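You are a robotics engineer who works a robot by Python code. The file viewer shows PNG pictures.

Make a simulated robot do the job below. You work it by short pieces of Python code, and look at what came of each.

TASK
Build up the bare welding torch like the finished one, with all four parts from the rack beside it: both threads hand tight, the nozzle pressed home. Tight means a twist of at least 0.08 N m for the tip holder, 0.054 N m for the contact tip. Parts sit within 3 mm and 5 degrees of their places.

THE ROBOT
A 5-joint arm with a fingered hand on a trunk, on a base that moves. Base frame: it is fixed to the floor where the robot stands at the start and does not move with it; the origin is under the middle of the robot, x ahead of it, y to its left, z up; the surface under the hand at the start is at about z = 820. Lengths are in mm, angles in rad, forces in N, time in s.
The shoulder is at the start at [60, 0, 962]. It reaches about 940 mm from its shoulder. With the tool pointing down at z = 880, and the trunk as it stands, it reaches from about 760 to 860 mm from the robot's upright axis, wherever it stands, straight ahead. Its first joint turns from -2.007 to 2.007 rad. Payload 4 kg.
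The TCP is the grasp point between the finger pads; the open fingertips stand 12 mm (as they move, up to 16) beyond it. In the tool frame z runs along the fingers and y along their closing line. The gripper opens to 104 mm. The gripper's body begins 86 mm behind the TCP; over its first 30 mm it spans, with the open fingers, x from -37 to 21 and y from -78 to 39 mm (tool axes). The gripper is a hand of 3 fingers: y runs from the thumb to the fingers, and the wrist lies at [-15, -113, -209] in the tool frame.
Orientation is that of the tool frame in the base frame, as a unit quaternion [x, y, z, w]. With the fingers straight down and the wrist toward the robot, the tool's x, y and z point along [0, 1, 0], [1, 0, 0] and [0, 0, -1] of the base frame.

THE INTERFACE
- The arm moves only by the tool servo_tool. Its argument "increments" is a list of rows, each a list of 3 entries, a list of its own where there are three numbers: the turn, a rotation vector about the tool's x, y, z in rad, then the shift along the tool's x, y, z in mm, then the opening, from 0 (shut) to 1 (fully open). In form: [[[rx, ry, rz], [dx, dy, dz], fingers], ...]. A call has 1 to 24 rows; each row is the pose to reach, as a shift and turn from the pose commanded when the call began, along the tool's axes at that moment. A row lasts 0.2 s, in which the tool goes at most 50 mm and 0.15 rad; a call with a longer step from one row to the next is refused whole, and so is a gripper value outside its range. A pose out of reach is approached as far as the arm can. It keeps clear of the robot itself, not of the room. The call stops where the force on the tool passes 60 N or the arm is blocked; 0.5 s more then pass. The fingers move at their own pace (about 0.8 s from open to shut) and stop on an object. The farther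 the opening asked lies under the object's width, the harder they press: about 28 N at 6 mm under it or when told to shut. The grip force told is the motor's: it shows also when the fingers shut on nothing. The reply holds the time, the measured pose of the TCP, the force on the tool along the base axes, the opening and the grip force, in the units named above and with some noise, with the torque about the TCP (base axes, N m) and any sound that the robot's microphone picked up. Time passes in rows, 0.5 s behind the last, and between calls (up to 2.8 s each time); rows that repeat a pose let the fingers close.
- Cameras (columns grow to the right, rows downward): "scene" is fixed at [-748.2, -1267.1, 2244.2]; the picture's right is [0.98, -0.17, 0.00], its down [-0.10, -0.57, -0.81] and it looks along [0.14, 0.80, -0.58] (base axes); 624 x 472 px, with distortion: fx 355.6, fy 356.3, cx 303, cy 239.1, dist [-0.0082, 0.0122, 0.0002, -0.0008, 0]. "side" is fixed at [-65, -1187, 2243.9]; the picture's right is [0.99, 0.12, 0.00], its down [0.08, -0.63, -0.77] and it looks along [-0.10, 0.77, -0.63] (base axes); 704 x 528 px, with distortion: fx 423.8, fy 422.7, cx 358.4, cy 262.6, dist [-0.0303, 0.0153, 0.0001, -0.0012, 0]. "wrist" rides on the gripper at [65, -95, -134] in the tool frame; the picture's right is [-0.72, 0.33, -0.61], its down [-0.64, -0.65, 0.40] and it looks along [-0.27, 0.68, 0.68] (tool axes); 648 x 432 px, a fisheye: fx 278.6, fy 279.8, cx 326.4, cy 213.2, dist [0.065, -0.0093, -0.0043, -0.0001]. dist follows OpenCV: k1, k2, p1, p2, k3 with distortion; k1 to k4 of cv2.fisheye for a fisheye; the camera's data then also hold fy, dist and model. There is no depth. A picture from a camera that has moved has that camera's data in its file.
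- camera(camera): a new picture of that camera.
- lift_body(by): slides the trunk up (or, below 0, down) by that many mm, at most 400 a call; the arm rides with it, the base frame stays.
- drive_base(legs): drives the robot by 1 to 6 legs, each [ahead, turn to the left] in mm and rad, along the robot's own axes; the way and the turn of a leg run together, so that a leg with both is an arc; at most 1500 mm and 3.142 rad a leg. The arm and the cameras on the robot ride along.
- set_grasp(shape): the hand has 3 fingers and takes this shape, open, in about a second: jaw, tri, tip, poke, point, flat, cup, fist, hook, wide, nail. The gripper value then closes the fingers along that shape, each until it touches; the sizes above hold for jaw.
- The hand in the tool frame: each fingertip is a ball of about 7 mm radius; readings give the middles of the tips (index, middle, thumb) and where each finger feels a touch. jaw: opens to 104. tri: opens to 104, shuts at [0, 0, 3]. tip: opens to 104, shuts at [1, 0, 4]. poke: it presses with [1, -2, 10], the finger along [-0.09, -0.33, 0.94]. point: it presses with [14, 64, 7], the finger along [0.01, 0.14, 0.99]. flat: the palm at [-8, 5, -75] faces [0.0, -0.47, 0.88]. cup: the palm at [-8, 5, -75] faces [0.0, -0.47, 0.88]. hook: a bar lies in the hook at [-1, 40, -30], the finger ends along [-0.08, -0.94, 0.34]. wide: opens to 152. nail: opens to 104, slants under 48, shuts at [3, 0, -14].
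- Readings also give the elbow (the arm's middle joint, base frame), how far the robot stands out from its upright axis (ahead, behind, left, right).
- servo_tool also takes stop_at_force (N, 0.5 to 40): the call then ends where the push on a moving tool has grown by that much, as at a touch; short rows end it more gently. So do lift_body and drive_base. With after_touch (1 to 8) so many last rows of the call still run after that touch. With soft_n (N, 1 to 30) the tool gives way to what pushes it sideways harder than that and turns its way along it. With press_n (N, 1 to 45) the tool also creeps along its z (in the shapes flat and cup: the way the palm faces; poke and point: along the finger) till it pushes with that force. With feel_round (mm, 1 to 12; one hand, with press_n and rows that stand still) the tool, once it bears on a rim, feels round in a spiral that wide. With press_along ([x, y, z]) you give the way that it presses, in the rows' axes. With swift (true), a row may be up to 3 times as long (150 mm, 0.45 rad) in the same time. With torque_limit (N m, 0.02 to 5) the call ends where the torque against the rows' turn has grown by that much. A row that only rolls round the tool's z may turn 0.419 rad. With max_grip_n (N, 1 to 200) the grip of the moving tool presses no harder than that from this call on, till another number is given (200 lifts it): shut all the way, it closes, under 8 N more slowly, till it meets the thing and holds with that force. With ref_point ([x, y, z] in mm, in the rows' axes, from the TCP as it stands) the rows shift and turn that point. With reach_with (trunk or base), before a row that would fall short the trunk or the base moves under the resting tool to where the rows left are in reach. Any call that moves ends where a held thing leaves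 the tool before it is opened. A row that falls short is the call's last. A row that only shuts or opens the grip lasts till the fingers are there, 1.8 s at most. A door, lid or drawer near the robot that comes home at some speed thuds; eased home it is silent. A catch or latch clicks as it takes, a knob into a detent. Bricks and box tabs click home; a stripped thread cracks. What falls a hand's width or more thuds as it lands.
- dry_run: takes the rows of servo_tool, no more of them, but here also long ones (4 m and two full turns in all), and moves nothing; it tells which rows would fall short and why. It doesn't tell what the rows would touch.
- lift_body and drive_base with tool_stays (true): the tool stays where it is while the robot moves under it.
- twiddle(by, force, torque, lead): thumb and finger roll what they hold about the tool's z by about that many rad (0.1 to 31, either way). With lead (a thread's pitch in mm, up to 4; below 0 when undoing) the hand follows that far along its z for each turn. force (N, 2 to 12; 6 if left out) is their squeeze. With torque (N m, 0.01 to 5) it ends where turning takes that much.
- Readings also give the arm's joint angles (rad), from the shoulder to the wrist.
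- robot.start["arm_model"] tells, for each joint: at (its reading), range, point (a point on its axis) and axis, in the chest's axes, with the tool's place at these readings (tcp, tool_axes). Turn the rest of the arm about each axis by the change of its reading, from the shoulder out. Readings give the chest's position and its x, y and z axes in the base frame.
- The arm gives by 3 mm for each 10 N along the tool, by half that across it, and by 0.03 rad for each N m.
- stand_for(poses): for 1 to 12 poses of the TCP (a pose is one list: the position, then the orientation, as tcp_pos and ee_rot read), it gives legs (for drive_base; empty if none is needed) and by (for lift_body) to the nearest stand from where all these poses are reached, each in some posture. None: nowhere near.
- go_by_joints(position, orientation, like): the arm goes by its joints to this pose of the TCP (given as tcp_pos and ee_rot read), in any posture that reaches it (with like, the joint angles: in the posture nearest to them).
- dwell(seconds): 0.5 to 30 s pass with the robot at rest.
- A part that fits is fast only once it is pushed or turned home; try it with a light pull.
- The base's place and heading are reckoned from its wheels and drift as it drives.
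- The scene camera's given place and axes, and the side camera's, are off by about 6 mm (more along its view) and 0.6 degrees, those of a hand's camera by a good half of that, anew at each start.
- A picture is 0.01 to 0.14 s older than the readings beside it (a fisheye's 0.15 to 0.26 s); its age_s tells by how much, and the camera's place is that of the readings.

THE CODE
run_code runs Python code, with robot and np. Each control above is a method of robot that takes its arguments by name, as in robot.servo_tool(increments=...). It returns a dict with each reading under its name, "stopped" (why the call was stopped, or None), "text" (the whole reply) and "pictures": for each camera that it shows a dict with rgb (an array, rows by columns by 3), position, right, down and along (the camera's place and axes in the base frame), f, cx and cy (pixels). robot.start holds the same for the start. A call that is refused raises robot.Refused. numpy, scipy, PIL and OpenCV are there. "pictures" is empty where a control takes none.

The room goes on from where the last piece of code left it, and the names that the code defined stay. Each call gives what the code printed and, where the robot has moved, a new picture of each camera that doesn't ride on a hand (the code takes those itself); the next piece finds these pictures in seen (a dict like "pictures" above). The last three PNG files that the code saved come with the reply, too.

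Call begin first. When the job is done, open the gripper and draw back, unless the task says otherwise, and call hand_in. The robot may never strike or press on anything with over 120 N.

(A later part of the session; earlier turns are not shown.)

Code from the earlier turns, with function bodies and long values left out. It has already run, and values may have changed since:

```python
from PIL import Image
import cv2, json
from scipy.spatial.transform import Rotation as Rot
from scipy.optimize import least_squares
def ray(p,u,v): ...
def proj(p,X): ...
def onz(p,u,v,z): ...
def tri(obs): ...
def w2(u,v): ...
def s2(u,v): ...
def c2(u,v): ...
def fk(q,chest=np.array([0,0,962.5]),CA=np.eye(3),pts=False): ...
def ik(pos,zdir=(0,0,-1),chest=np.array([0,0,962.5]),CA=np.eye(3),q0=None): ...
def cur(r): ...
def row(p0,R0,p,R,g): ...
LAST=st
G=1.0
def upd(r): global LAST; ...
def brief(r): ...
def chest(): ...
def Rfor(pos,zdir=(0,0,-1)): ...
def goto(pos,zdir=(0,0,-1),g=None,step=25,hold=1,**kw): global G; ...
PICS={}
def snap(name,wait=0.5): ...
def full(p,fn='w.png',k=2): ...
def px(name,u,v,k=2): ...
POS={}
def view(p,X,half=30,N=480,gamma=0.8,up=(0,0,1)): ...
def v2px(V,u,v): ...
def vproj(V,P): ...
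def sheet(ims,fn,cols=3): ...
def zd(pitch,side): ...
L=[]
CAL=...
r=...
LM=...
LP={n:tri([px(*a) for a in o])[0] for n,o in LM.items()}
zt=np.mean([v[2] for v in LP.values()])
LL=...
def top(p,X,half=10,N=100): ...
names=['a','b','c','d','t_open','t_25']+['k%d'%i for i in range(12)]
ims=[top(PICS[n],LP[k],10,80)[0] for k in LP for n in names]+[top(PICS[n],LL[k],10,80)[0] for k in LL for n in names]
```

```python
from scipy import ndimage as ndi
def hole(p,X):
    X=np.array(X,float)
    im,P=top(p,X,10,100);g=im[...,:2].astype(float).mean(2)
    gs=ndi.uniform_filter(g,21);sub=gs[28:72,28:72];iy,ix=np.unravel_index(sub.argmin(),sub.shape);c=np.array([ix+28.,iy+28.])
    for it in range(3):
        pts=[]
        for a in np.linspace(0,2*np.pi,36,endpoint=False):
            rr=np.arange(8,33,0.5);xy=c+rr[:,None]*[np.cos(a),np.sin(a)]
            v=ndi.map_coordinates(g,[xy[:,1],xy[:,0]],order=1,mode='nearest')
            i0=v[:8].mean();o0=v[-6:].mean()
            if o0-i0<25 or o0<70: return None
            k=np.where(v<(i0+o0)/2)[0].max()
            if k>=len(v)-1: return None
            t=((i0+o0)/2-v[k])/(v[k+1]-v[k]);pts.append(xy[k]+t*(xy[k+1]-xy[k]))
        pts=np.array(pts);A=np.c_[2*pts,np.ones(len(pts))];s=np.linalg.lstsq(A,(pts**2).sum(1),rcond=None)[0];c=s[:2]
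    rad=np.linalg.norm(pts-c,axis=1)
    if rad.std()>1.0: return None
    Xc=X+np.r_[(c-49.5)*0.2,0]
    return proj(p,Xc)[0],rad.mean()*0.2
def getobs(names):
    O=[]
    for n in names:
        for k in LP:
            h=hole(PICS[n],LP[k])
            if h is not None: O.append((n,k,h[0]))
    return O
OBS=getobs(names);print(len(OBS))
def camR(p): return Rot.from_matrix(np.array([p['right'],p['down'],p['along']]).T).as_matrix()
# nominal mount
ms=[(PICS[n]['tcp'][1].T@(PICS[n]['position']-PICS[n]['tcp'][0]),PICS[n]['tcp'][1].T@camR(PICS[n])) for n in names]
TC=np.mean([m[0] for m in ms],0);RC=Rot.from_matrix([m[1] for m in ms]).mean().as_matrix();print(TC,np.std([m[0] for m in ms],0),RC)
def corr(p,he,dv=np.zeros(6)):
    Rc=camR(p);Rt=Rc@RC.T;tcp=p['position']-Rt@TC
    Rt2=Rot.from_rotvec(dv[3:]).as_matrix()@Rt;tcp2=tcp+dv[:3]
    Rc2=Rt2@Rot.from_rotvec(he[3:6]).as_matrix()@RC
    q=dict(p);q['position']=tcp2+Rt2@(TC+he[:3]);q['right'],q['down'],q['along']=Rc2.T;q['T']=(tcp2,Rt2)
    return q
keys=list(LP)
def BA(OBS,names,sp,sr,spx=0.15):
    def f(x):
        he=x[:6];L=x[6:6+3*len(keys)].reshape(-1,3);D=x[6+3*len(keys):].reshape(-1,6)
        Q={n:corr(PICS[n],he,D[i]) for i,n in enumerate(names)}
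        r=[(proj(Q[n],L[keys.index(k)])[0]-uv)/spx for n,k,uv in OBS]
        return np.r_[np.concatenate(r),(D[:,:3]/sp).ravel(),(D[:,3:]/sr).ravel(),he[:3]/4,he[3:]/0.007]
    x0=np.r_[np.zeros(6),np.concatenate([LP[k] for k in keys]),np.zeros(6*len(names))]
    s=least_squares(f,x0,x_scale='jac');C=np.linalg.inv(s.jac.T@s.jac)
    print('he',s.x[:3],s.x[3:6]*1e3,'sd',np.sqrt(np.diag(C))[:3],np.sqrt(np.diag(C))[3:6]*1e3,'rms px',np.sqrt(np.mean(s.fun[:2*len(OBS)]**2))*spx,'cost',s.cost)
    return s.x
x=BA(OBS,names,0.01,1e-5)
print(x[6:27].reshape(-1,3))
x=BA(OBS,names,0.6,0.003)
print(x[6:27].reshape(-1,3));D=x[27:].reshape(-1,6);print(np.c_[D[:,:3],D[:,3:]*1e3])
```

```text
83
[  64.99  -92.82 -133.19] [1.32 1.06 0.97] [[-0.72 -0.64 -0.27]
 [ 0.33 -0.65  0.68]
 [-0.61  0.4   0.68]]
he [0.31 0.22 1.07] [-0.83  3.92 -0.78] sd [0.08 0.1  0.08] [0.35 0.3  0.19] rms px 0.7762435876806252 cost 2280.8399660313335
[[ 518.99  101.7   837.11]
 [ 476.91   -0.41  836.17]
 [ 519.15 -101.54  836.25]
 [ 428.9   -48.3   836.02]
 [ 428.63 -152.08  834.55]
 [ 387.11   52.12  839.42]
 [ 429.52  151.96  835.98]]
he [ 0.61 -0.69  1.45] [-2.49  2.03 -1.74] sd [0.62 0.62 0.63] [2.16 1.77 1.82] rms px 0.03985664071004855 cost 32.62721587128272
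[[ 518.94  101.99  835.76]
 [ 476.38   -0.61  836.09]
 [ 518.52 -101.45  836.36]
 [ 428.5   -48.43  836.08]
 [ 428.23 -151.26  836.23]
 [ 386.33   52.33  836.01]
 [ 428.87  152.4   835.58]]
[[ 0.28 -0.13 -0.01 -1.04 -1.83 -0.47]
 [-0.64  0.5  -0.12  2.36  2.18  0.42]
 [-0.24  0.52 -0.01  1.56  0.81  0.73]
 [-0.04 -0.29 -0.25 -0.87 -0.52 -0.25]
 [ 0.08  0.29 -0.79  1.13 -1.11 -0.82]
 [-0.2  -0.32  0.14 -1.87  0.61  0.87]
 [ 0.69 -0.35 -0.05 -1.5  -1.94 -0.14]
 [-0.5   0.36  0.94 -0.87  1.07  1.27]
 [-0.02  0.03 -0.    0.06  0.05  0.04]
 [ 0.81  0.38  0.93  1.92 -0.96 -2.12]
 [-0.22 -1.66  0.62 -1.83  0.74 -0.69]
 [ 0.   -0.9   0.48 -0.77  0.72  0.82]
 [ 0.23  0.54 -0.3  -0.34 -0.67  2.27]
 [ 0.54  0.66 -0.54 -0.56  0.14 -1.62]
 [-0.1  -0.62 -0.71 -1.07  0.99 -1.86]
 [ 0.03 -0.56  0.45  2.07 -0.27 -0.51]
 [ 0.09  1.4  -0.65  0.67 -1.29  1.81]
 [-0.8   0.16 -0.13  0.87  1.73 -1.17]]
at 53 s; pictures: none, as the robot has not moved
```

```python
for i,n in enumerate(names):
    q=corr(PICS[n],x[:6],D[i]);tv,Rv=q['T'];t0,R0_=PICS[n]['tcp']
    print(n,'mount',ms[i][0],Rot.from_matrix(ms[i][1]@RC.T).as_rotvec()*1e3,' vis-tcp',tv-t0,Rot.from_matrix(Rv@R0_.T).as_rotvec()*1e3)
```

```text
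a mount [  65.47  -93.01 -133.95] [ 2.09  1.34 -0.62]  vis-tcp [-0.05  0.64  0.47] [0.59 0.04 0.15]
b mount [  66.77  -91.06 -133.67] [0.79 0.56 2.36]  vis-tcp [1.31 1.56 0.26] [ 3.15  2.75 -1.95]
c mount [  65.66  -91.68 -133.14] [-3.21 -0.94  0.72]  vis-tcp [1.35 0.38 0.29] [-0.54 -1.8   0.02]
d mount [  65.29  -92.05 -134.19] [ 1.65 -0.65  0.04]  vis-tcp [ 0.54 -0.17  0.64] [-1.24  1.22 -0.29]
t_open mount [  64.52  -93.19 -134.17] [-0.58 -0.92 -0.1 ]  vis-tcp [-0.31 -0.24  0.31] [ 0.13 -1.53 -0.72]
t_25 mount [  65.66  -92.37 -132.77] [-1.57  0.58  1.32]  vis-tcp [ 0.46  0.21 -0.17] [-1.55 -1.04 -0.45]
k0 mount [  64.91  -94.79 -134.31] [ 2.4   2.09 -2.48]  vis-tcp [-1.34  0.44  0.71] [0.97 0.08 2.33]
k1 mount [  64.56  -93.81 -130.68] [-0.73  0.3   1.1 ]  vis-tcp [-0.38  0.12 -1.74] [-0.29  0.29  0.33]
k2 mount [  63.57  -93.96 -131.78] [ 0.78 -0.24  0.88]  vis-tcp [-0.41 -1.28 -2.09] [ 0.48  0.87 -0.74]
k3 mount [  63.88  -92.61 -133.37] [ 2.17 -1.66 -1.58]  vis-tcp [ 0.74 -0.81  1.04] [ 1.02  1.37 -0.19]
k4 mount [  67.74  -93.23 -132.34] [-0.86  0.23 -1.12]  vis-tcp [1.4  0.86 0.69] [-2.17 -0.42  0.09]
k5 mount [  66.3   -92.53 -132.66] [-1.1  -0.02  0.72]  vis-tcp [ 0.05  0.18 -0.37] [-0.49 -0.53  0.51]
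k6 mount [  64.32  -92.24 -132.18] [-0.25  2.01  1.28]  vis-tcp [ 0.84  0.18 -1.44] [ 1.75 -1.33  1.3 ]
k7 mount [  63.51  -94.77 -133.54] [-2.3   1.39 -2.6 ]  vis-tcp [-1.18 -0.07 -0.32] [-0.4  -1.46  1.75]
k8 mount [  66.39  -93.35 -133.86] [-1.18 -2.48 -1.39]  vis-tcp [0.15 0.58 0.25] [-3.83  0.99 -0.48]
k9 mount [  63.55  -92.86 -132.73] [ 3.75 -2.91 -0.79]  vis-tcp [ 0.1  -2.48  0.35] [-1.75  2.48  0.49]
k10 mount [  62.33  -92.29 -133.65] [0.63 1.53 2.18]  vis-tcp [ 0.5  -1.24 -0.33] [ 2.17 -0.6  -0.37]
k11 mount [  65.39  -90.9  -134.38] [-2.51 -0.22  0.06]  vis-tcp [ 1.78 -0.27  0.53] [-0.03 -0.6  -1.44]
at 53 s; pictures: none, as the robot has not moved
```

```python
def BA2(OBS,names,spx=0.08):
    def f(x):
        he=x[:6];L=x[6:6+3*len(keys)].reshape(-1,3);D=x[6+3*len(keys):].reshape(-1,6)
        Q={n:corr(PICS[n],he,D[i]) for i,n in enumerate(names)}
        r=[(proj(Q[n],L[keys.index(k)])[0]-uv)/spx for n,k,uv in OBS]
        e=[np.r_[(Q[n]['T'][0]-PICS[n]['tcp'][0])/0.8,Rot.from_matrix(Q[n]['T'][1]@PICS[n]['tcp'][1].T).as_rotvec()/0.0015] for n in names]
        return np.r_[np.concatenate(r),(D[:,:3]/0.8).ravel(),(D[:,3:]/0.0015).ravel(),np.concatenate(e),he[:3]/4,he[3:]/0.007,(L[:,2]-L[:,2].mean())/0.05]
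    x0=np.r_[np.zeros(6),np.concatenate([LP[k] for k in keys]),np.zeros(6*len(names))]
    s=least_squares(f,x0,x_scale='jac');C=np.linalg.inv(s.jac.T@s.jac)
    print('he',s.x[:3],s.x[3:6]*1e3,'sd',np.sqrt(np.diag(C))[:3],np.sqrt(np.diag(C))[3:6]*1e3,'rms px',np.sqrt(np.mean(s.fun[:2*len(OBS)]**2))*spx,'cost',s.cost,len(s.fun)-len(s.x))
    return s.x
x=BA2(OBS,names);HE=x[:6].copy()
for i,k in enumerate(keys): LP[k]=x[6+3*i:9+3*i].copy()
print(LP)
def loc(n,verbose=True):
    p=PICS[n];q=corr(p,HE)
    O=[(k,h[0]) for k in keys for h in [hole(q,LP[k])] if h is not None]
    def f(d):
        q=corr(p,HE,d)
        return np.r_[np.concatenate([(proj(q,LP[k])[0]-uv)/0.08 for k,uv in O]+[np.zeros(0)]),d[:3]/0.8,d[3:]/0.0015,(q['T'][0]-p['tcp'][0])/0.8,Rot.from_matrix(q['T'][1]@p['tcp'][1].T).as_rotvec()/0.0015]
    s=least_squares(f,np.zeros(6),x_scale=[1,1,1,.002,.002,.002]);C=np.linalg.inv(s.jac.T@s.jac)
    q=corr(p,HE,s.x);Q[n]=q
    if verbose: print(n,''.join(k for k,_ in O),'vis',q['T'][0],'sd',np.sqrt(np.diag(C))[:3],'z',q['T'][1][:2,2]*1e3,'read',p['tcp'][0],'cmd',p.get('cmd'),'cost %.1f'%s.cost)
    return q
Q={}
for n in names: loc(n,False)
CMD=Q['k11']['T']
def goto(pos,zdir=(0,0,-1),g=None,step=25,hold=1,**kw):
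    global G,CMD
    if g is not None: G=g
    p0,R0=CMD;pos=np.array(pos,float);zdir=np.array(zdir,float);zdir/=np.linalg.norm(zdir)
    R1=Rfor(pos,zdir)
    ang=np.linalg.norm(Rot.from_matrix(R0.T@R1).as_rotvec())
    n=int(max(1,np.ceil(np.linalg.norm(pos-p0)/step-1e-6),np.ceil(ang/0.08)))
    assert n+hold<=24,n
    rows=[]
    for i in range(1,n+1):
        s=i/n;p=p0+(pos-p0)*s;z=R0[:,2]*(1-s)+zdir*s
        rows.append(row(p0,R0,p,Rfor(p,z),float(G)))
    rows+= [rows[-1]]*hold
    r=upd(robot.servo_tool(increments=rows,**kw))
    CMD=(pos,R1)
    if r['stopped'] or 'press_n' in kw or 'soft_n' in kw:
        CMD=cur(r);print('STOP/SOFT:',r['stopped'])
    return r
def look(n,wait=0.5):
    p=snap(n,wait);p['cmd']=CMD[0].copy();return loc(n)
goto((540,40,980));look('m0')
goto((620,40,980));look('m1')
goto((630,-40,970));look('m2')
goto((606,-21,930));look('m3')
goto((606,-21,900));look('m4')
full(PICS['m4'],'a.png')
sheet([view(Q[n],POS['holder']-[0,0,10],20)[0] for n in ['k1','k2','k7','m2','m3','m4']],'v.png',3)
```

```text
he [ 0.44 -2.47  0.44] [-2.14  4.55 -3.15] sd [0.52 0.5  0.51] [0.73 0.7  1.16] rms px 0.033800971364570664 cost 74.42658451288281 260
{'D': array([516.91, 102.86, 837.11]), 'F': array([474.52,   0.22, 837.13]), 'B': array([ 516.75, -100.52,  837.15]), 'G': array([426.72, -47.64, 837.09]), 'E': array([ 426.58, -150.29,  837.12]), 'C': array([384.42,  53.05, 837.13]), 'A': array([426.81, 153.12, 837.12])}
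m0 DFBA vis [539.58  39.55 979.88] sd [0.15 0.14 0.13] z [-0.62 -0.44] read [539.3  40.9 979.4] cmd [540.  40. 980.] cost 3.8
m1 D vis [619.17  39.59 979.48] sd [0.17 0.19 0.57] z [-1.74 -3.43] read [619.4  40.  979.9] cmd [620.  40. 980.] cost 1.2
m2 D vis [629.38 -40.59 971.2 ] sd [0.22 0.25 0.55] z [-1.35 -0.15] read [630.6 -40.8 970.6] cmd [630. -40. 970.] cost 3.4
m3 DB vis [605.61 -21.01 930.45] sd [0.11 0.14 0.14] z [-2.42 -1.36] read [605.2 -20.6 930.3] cmd [606. -21. 930.] cost 3.0
m4 D vis [606.06 -21.08 901.07] sd [0.15 0.2  0.55] z [-3.12 -0.72] read [606.7 -21.  900.8] cmd [606. -21. 900.] cost 2.3
at 62 s; pictures: scene, side, a.png, v.png
```

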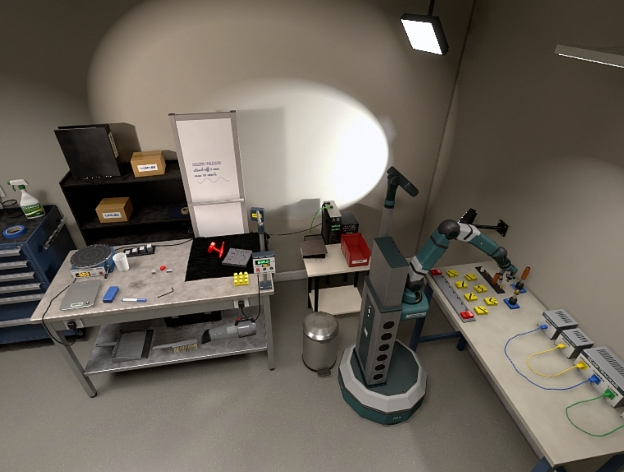

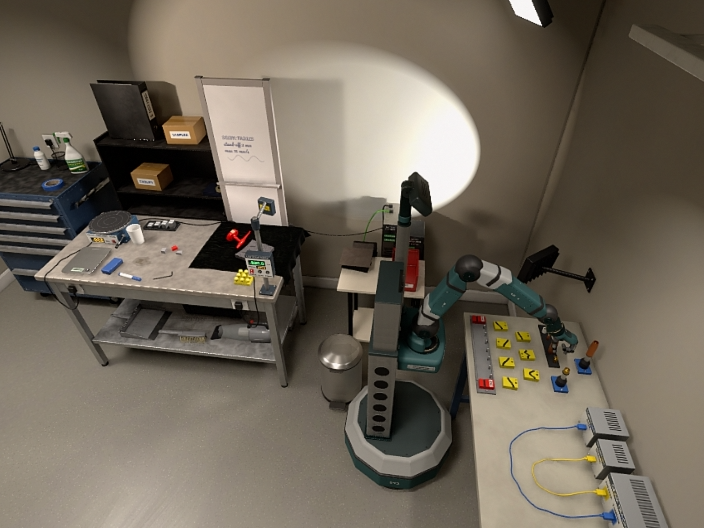

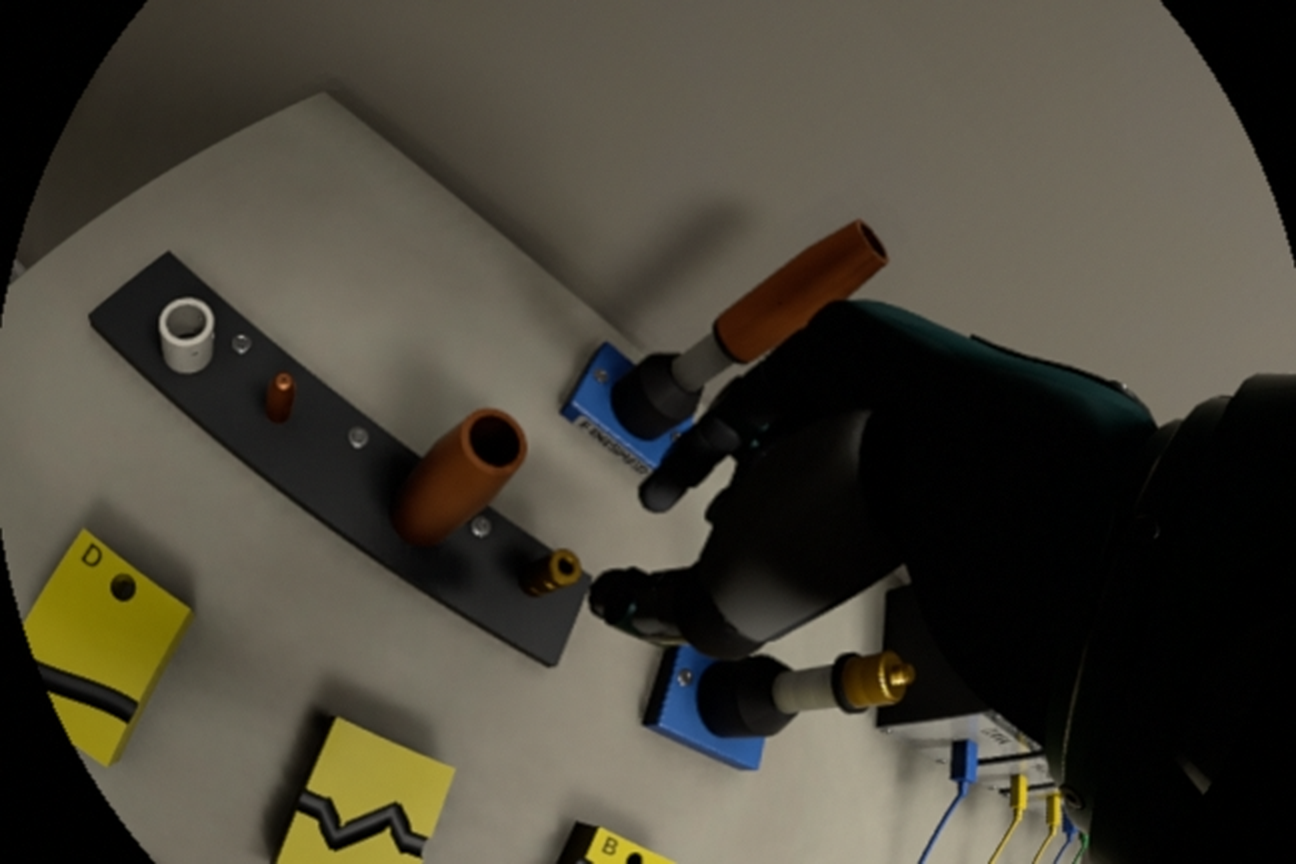

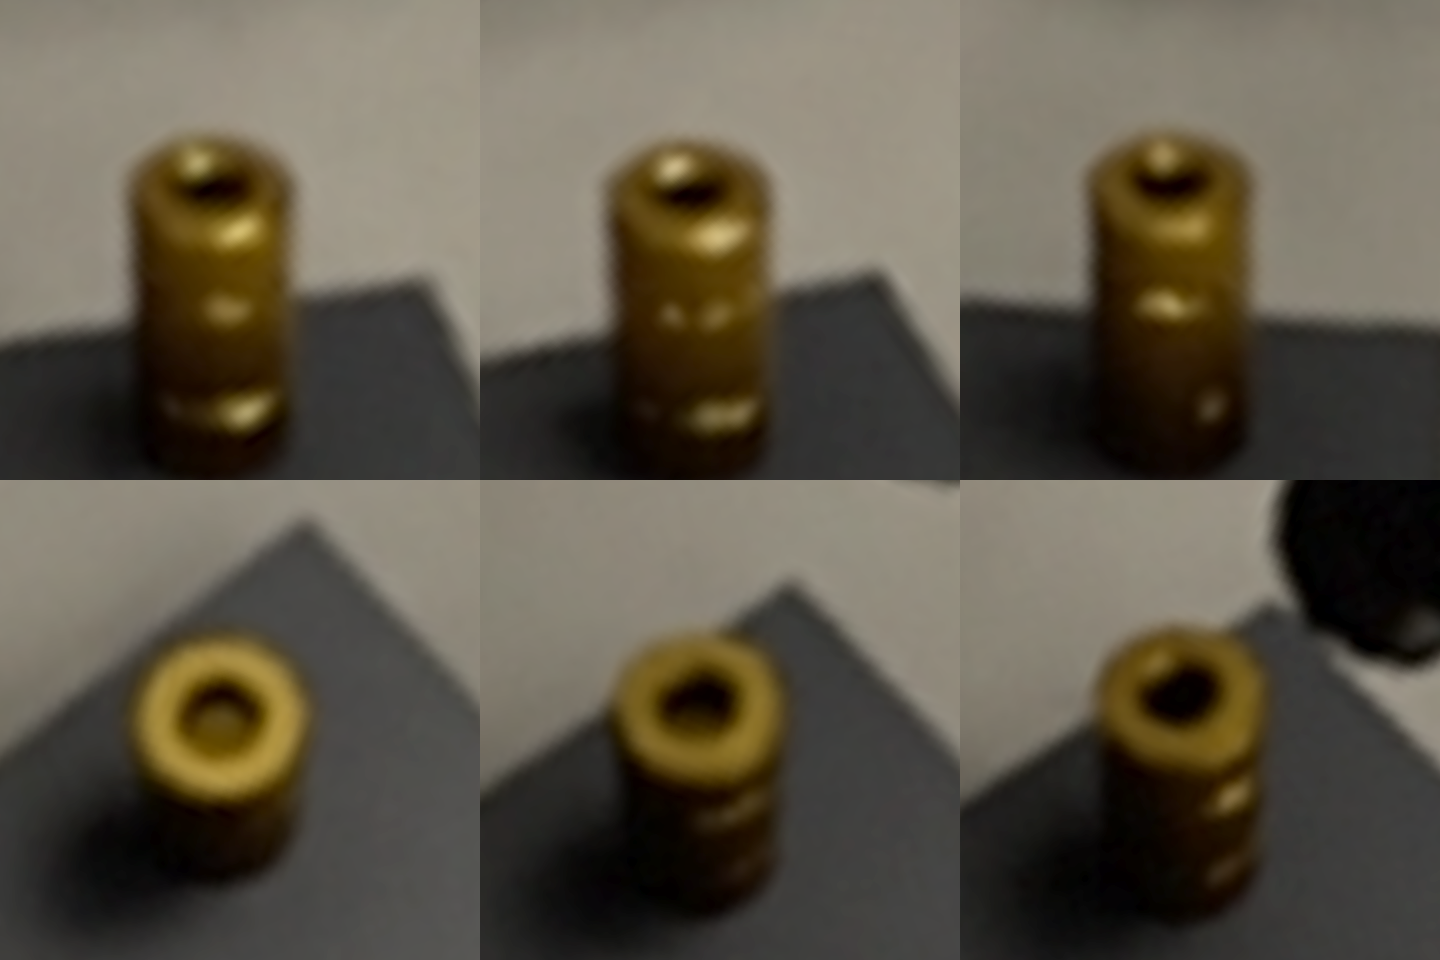

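```python
Vs=[view(Q[n],POS['holder']-[0,0,10],20)[1] for n in ['k1','k2','k7','m2','m3','m4']]
print(tri([v2px(V,*uv) for V,uv in zip(Vs,[(212,188),(209,192),(210,182),(220,238),(220,226),(223,215)])]))
def circ(c,r,z,n=72):
    a=np.linspace(0,2*np.pi,n);return np.c_[c[0]+r*np.cos(a),c[1]+r*np.sin(a),np.full(n,z)]
def ov(q,X,half,circs,N=480,gamma=0.7,col=(0,255,255)):
    im,V=view(q,X,half,N,gamma);im=im.copy()
    for C in circs:
        for u in vproj(V,C)[::2]: cv2.circle(im,(int(round(u[0])),int(round(u[1]))),1,col,-1)
    return im
for n in ['tip','diff','noz','bare']: 
    pass
sheet([view(Q[n],POS['tip']-[0,0,10],20)[0] for n in ['k1','k2','k4','m0','m1','m4']]+[view(Q[n],POS['diff']-[0,0,10],20)[0] for n in ['k1','k2','k4','m0','m1','m4']],'a.png',3)
sheet([view(Q[n],POS['bare']-[0,0,10],20)[0] for n in ['b','c','k4','k7','k8','m4']]+[view(Q[n],POS['noz']-[0,0,10],20)[0] for n in ['k1','k2','k7','m2','m3','m4']],'b.png',3)
```

```text
(array([605.52, -18.43, 854.49]), array([0.03, 0.4 , 0.06, 0.04, 0.17, 0.43]))
at 62 s; pictures: a.png, b.png
```

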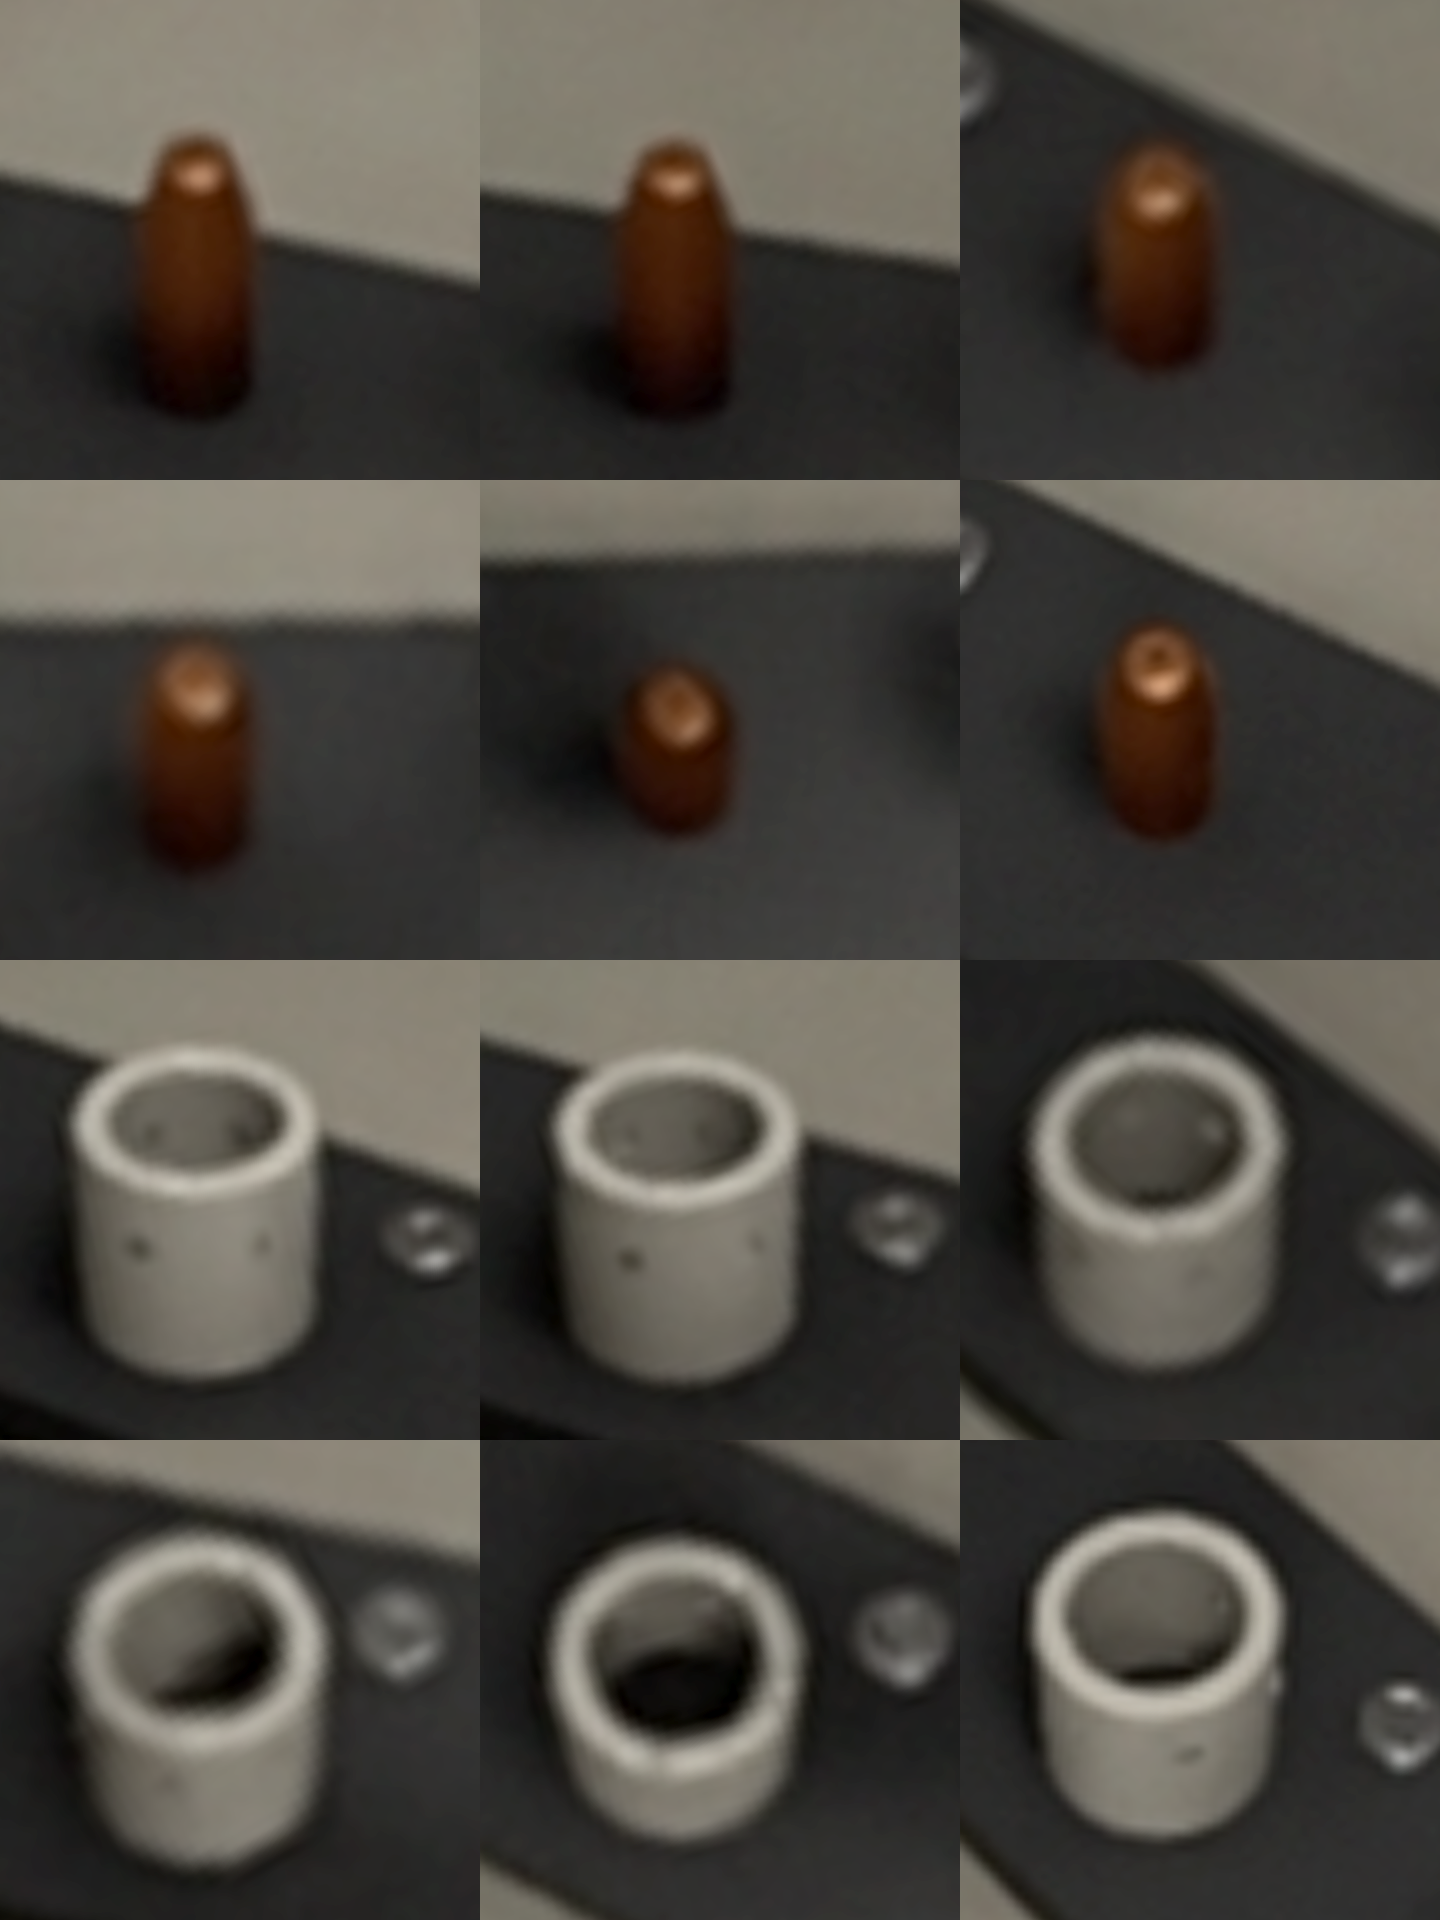

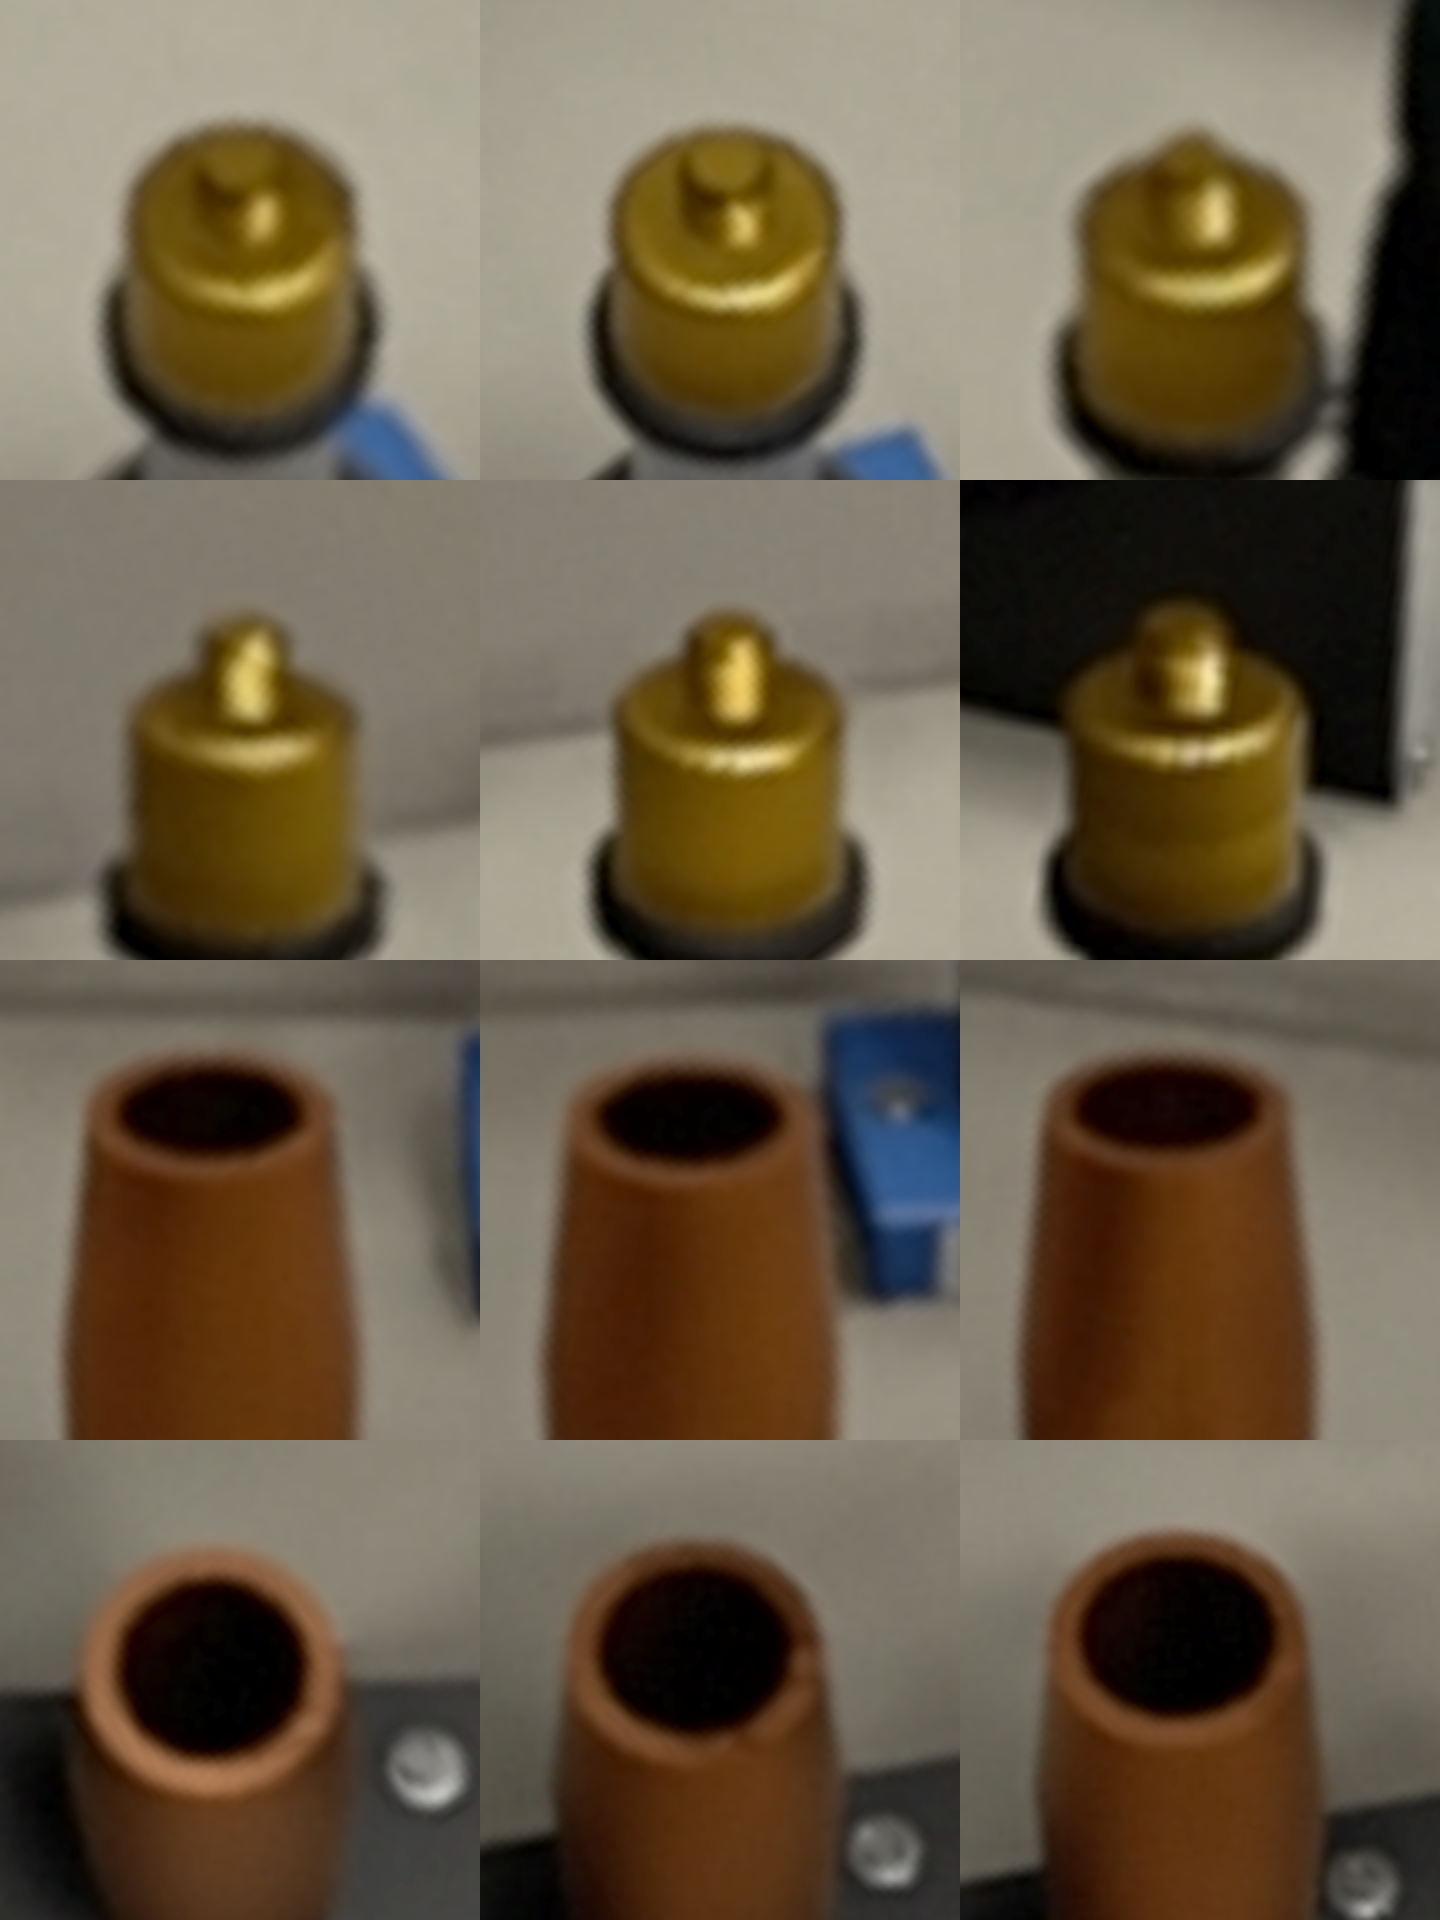

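```python
def tv(part,ns,uvs):
    X,e=tri([v2px(view(Q[n],POS[part]-[0,0,10],20)[1],*uv) for n,uv in zip(ns,uvs)]);print(part,X,e);return X
TOP={'holder':np.array([605.52,-18.43,854.49])}
TOP['tip']=tv('tip',['k1','k2','k4','m0','m1','m4'],[(197,156),(197,161),(199,180),(196,193),(198,226),(199,177)])
TOP['diff']=tv('diff',['k1','k2','k4','m0','m1','m4'],[(196,163),(197,169),(199,177),(199,201),(199,217),(199,173)])
TOP['noz']=tv('noz',['k1','k2','k7','m2','m3','m4'],[(210,151),(210,156),(208,148),(213,228),(216,210),(218,196)])
TOP['stud']=tv('bare',['b','c','k7','k8','m4'],[(239,166),(246,168),(245,152),(250,152),(226,141)])
TOP['neck']=tv('bare',['b','c','k4','k7','k8','m4'],[(241,215),(246,218),(233,226),(245,238),(250,233),(226,228)])
ims=[]
c=TOP['holder'];ims+=[ov(Q[n],c-[0,0,14],22,[circ(c,6.75,c[2]),circ(c,6.75,827)]) for n in ['k1','m4']]
c=TOP['tip'];ims+=[ov(Q[n],c-[0,0,12],22,[circ(c,3,c[2]),circ(c,5,c[2]-7),circ(c,5,827)]) for n in ['k1']]
c=TOP['diff'];ims+=[ov(Q[n],c-[0,0,12],22,[circ(c,10,c[2]),circ(c,10,827)]) for n in ['k1']]
c=TOP['noz'];ims+=[ov(Q[n],c-[0,0,36],45,[circ(c,10,c[2]),circ(c,12,c[2]-24),circ(c,12,827)]) for n in ['k1']]
c=TOP['neck'];ims+=[ov(Q[n],c-[0,0,8],22,[circ(c,9.4,c[2]),circ(c,3.8,TOP['stud'][2]),circ(c,9.4,c[2]-16),circ(c,11.5,c[2]-16)]) for n in ['k7','k8','m4']]
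c=POS['fin'];ims+=[view(Q['k2'],c-[0,0,45],60)[0]]
sheet(ims,'a.png',3)
```

```text
tip [600.81 101.59 852.11] [0.02 0.04 0.37 0.3  0.36 0.41]
diff [596.59 144.96 846.13] [0.11 0.16 0.12 0.05 0.32 0.38]
noz [602.7   34.21 899.95] [0.17 0.3  0.15 0.12 0.14 0.3 ]
bare [ 600.16 -128.22  931.34] [0.27 0.17 0.42 0.26 0.72]
bare [ 600.6  -128.49  923.24] [0.3  0.18 0.15 0.35 0.19 0.44]
at 62 s; pictures: a.png
```

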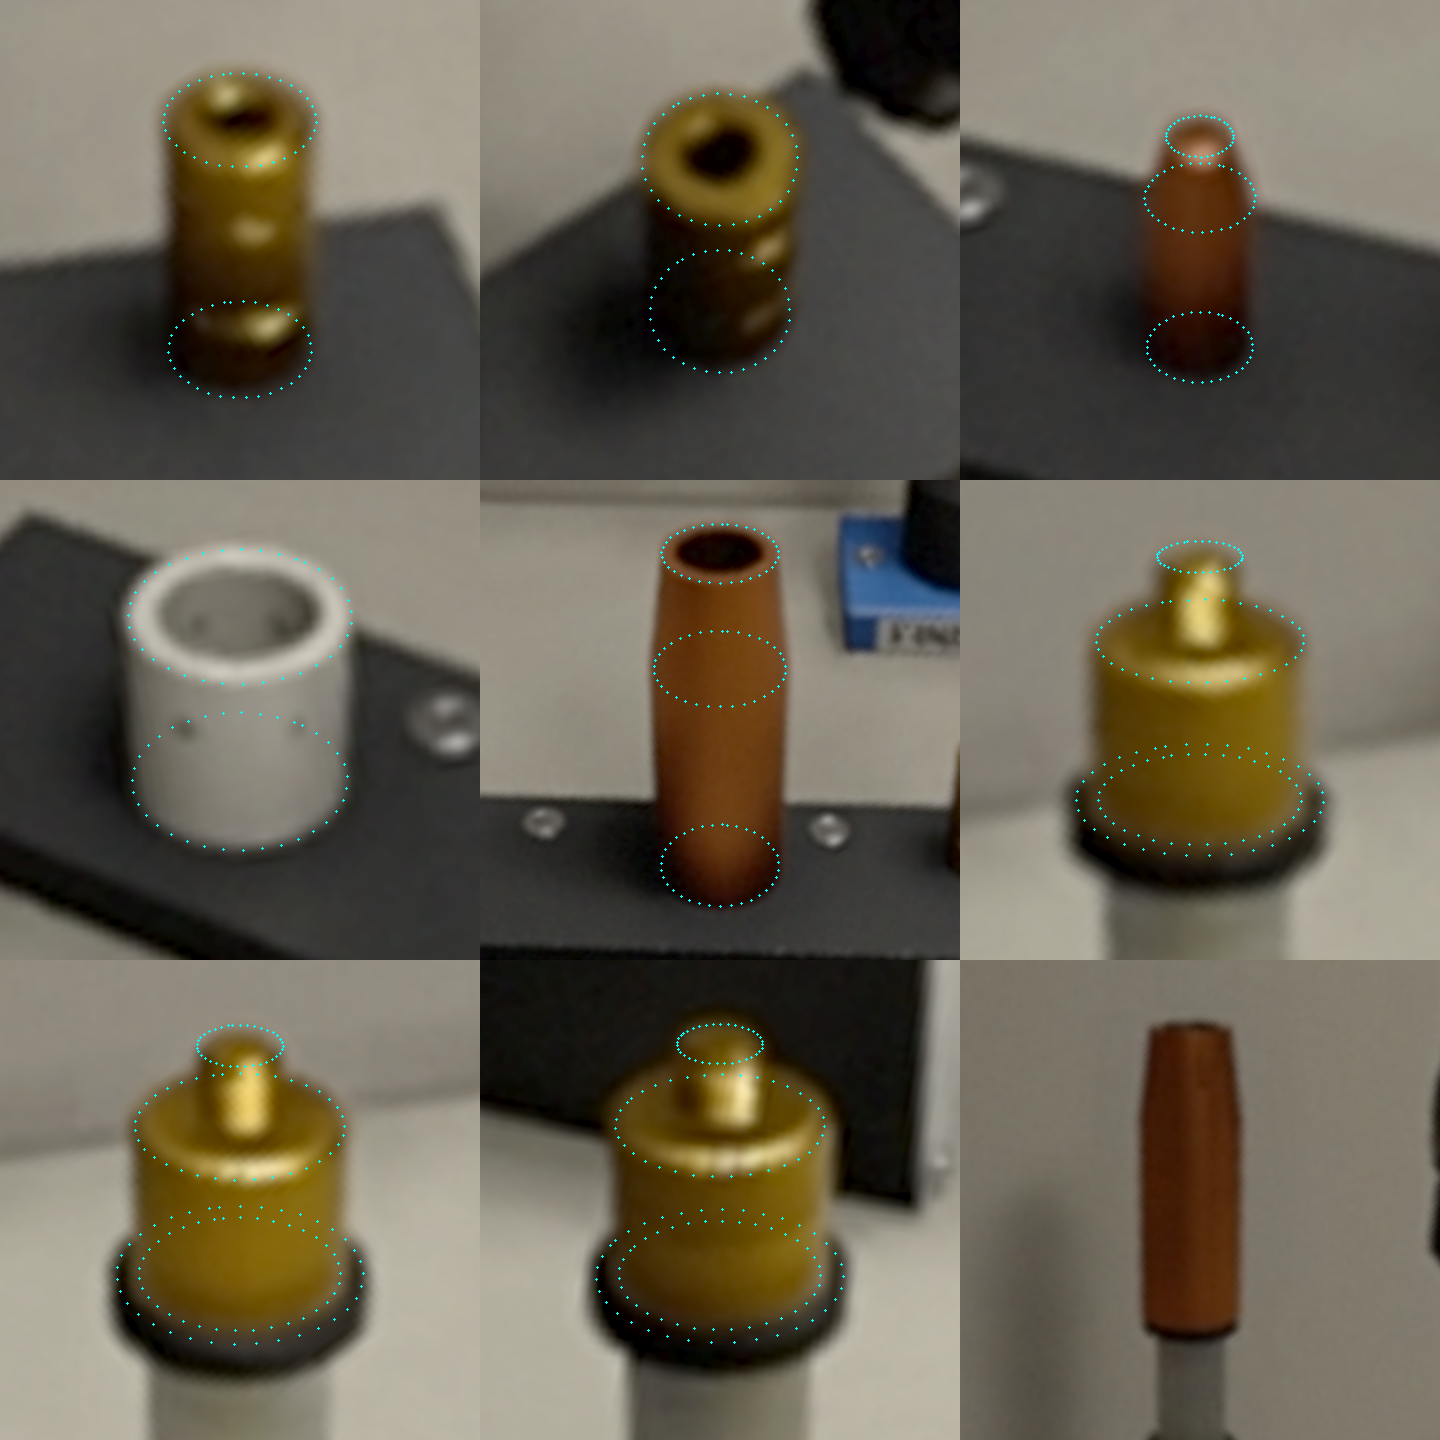

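```python
AX=np.array([600.4,-128.35])
def ball(q,c,r=7):
    d=c-q['position'];d/=np.linalg.norm(d);u=np.cross(d,[0,0,1]);u/=np.linalg.norm(u);v=np.cross(d,u);a=np.linspace(0,2*np.pi,72)
    return c+r*(np.cos(a)[:,None]*u+np.sin(a)[:,None]*v)
def balls(q):
    t,R=q['T'];return [ball(q,t+R@np.array(q['tips'][i])) for i in (0,2)]
ims=[ov(Q[n],Q[n]['T'][0],35,balls(Q[n]),gamma=0.5) for n in ['k8','k4','m4']]
def tcp_for(pt,off=(0.6,-0.5,4.0)):
    pt=np.array(pt,float);R=Rfor(pt);return pt-R@np.array(off)
H=TOP['holder']
goto(tcp_for([H[0],H[1],870]));q=look('h0');ims.append(ov(q,q['T'][0]-[0,0,10],35,balls(q)+[circ(H,7,H[2])],gamma=0.5))
r=goto(tcp_for([H[0],H[1],848.5]),step=5,stop_at_force=3);brief(r);q=look('h1');ims.append(ov(q,q['T'][0]-[0,0,10],35,balls(q)+[circ(H,7,H[2])],gamma=0.5))
sheet(ims,'a.png',3)
```

```text
h0 D vis [605.89 -19.18 875.01] sd [0.14 0.2  0.54] z [-1.95  0.63] read [606.7 -19.1 876. ] cmd [605.98 -19.06 874.  ] cost 6.8
{'stopped': None, 'tcp_pos': [605.4, -20.1, 852.1], 'ee_rot': [0.729, 0.684, -0.001, 0.0], 'contact_force': [-1.3, -0.8, 0.8], 'wrist_torque': [0.03, 0.03, 0.03], 'width': 27.7, 'gripper_force': 0.0, 'fingertips': [[0.4, 19.8, 4.1], [-9.1, -3.1, -47.4], [0.7, -21.4, 3.0]]}
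h1 D vis [605.6  -19.99 852.4 ] sd [0.13 0.21 0.54] z [-0.95 -0.64] read [605.4 -20.1 852.1] cmd [605.98 -19.06 852.5 ] cost 1.1
at 65 s; pictures: scene, side, a.png
```

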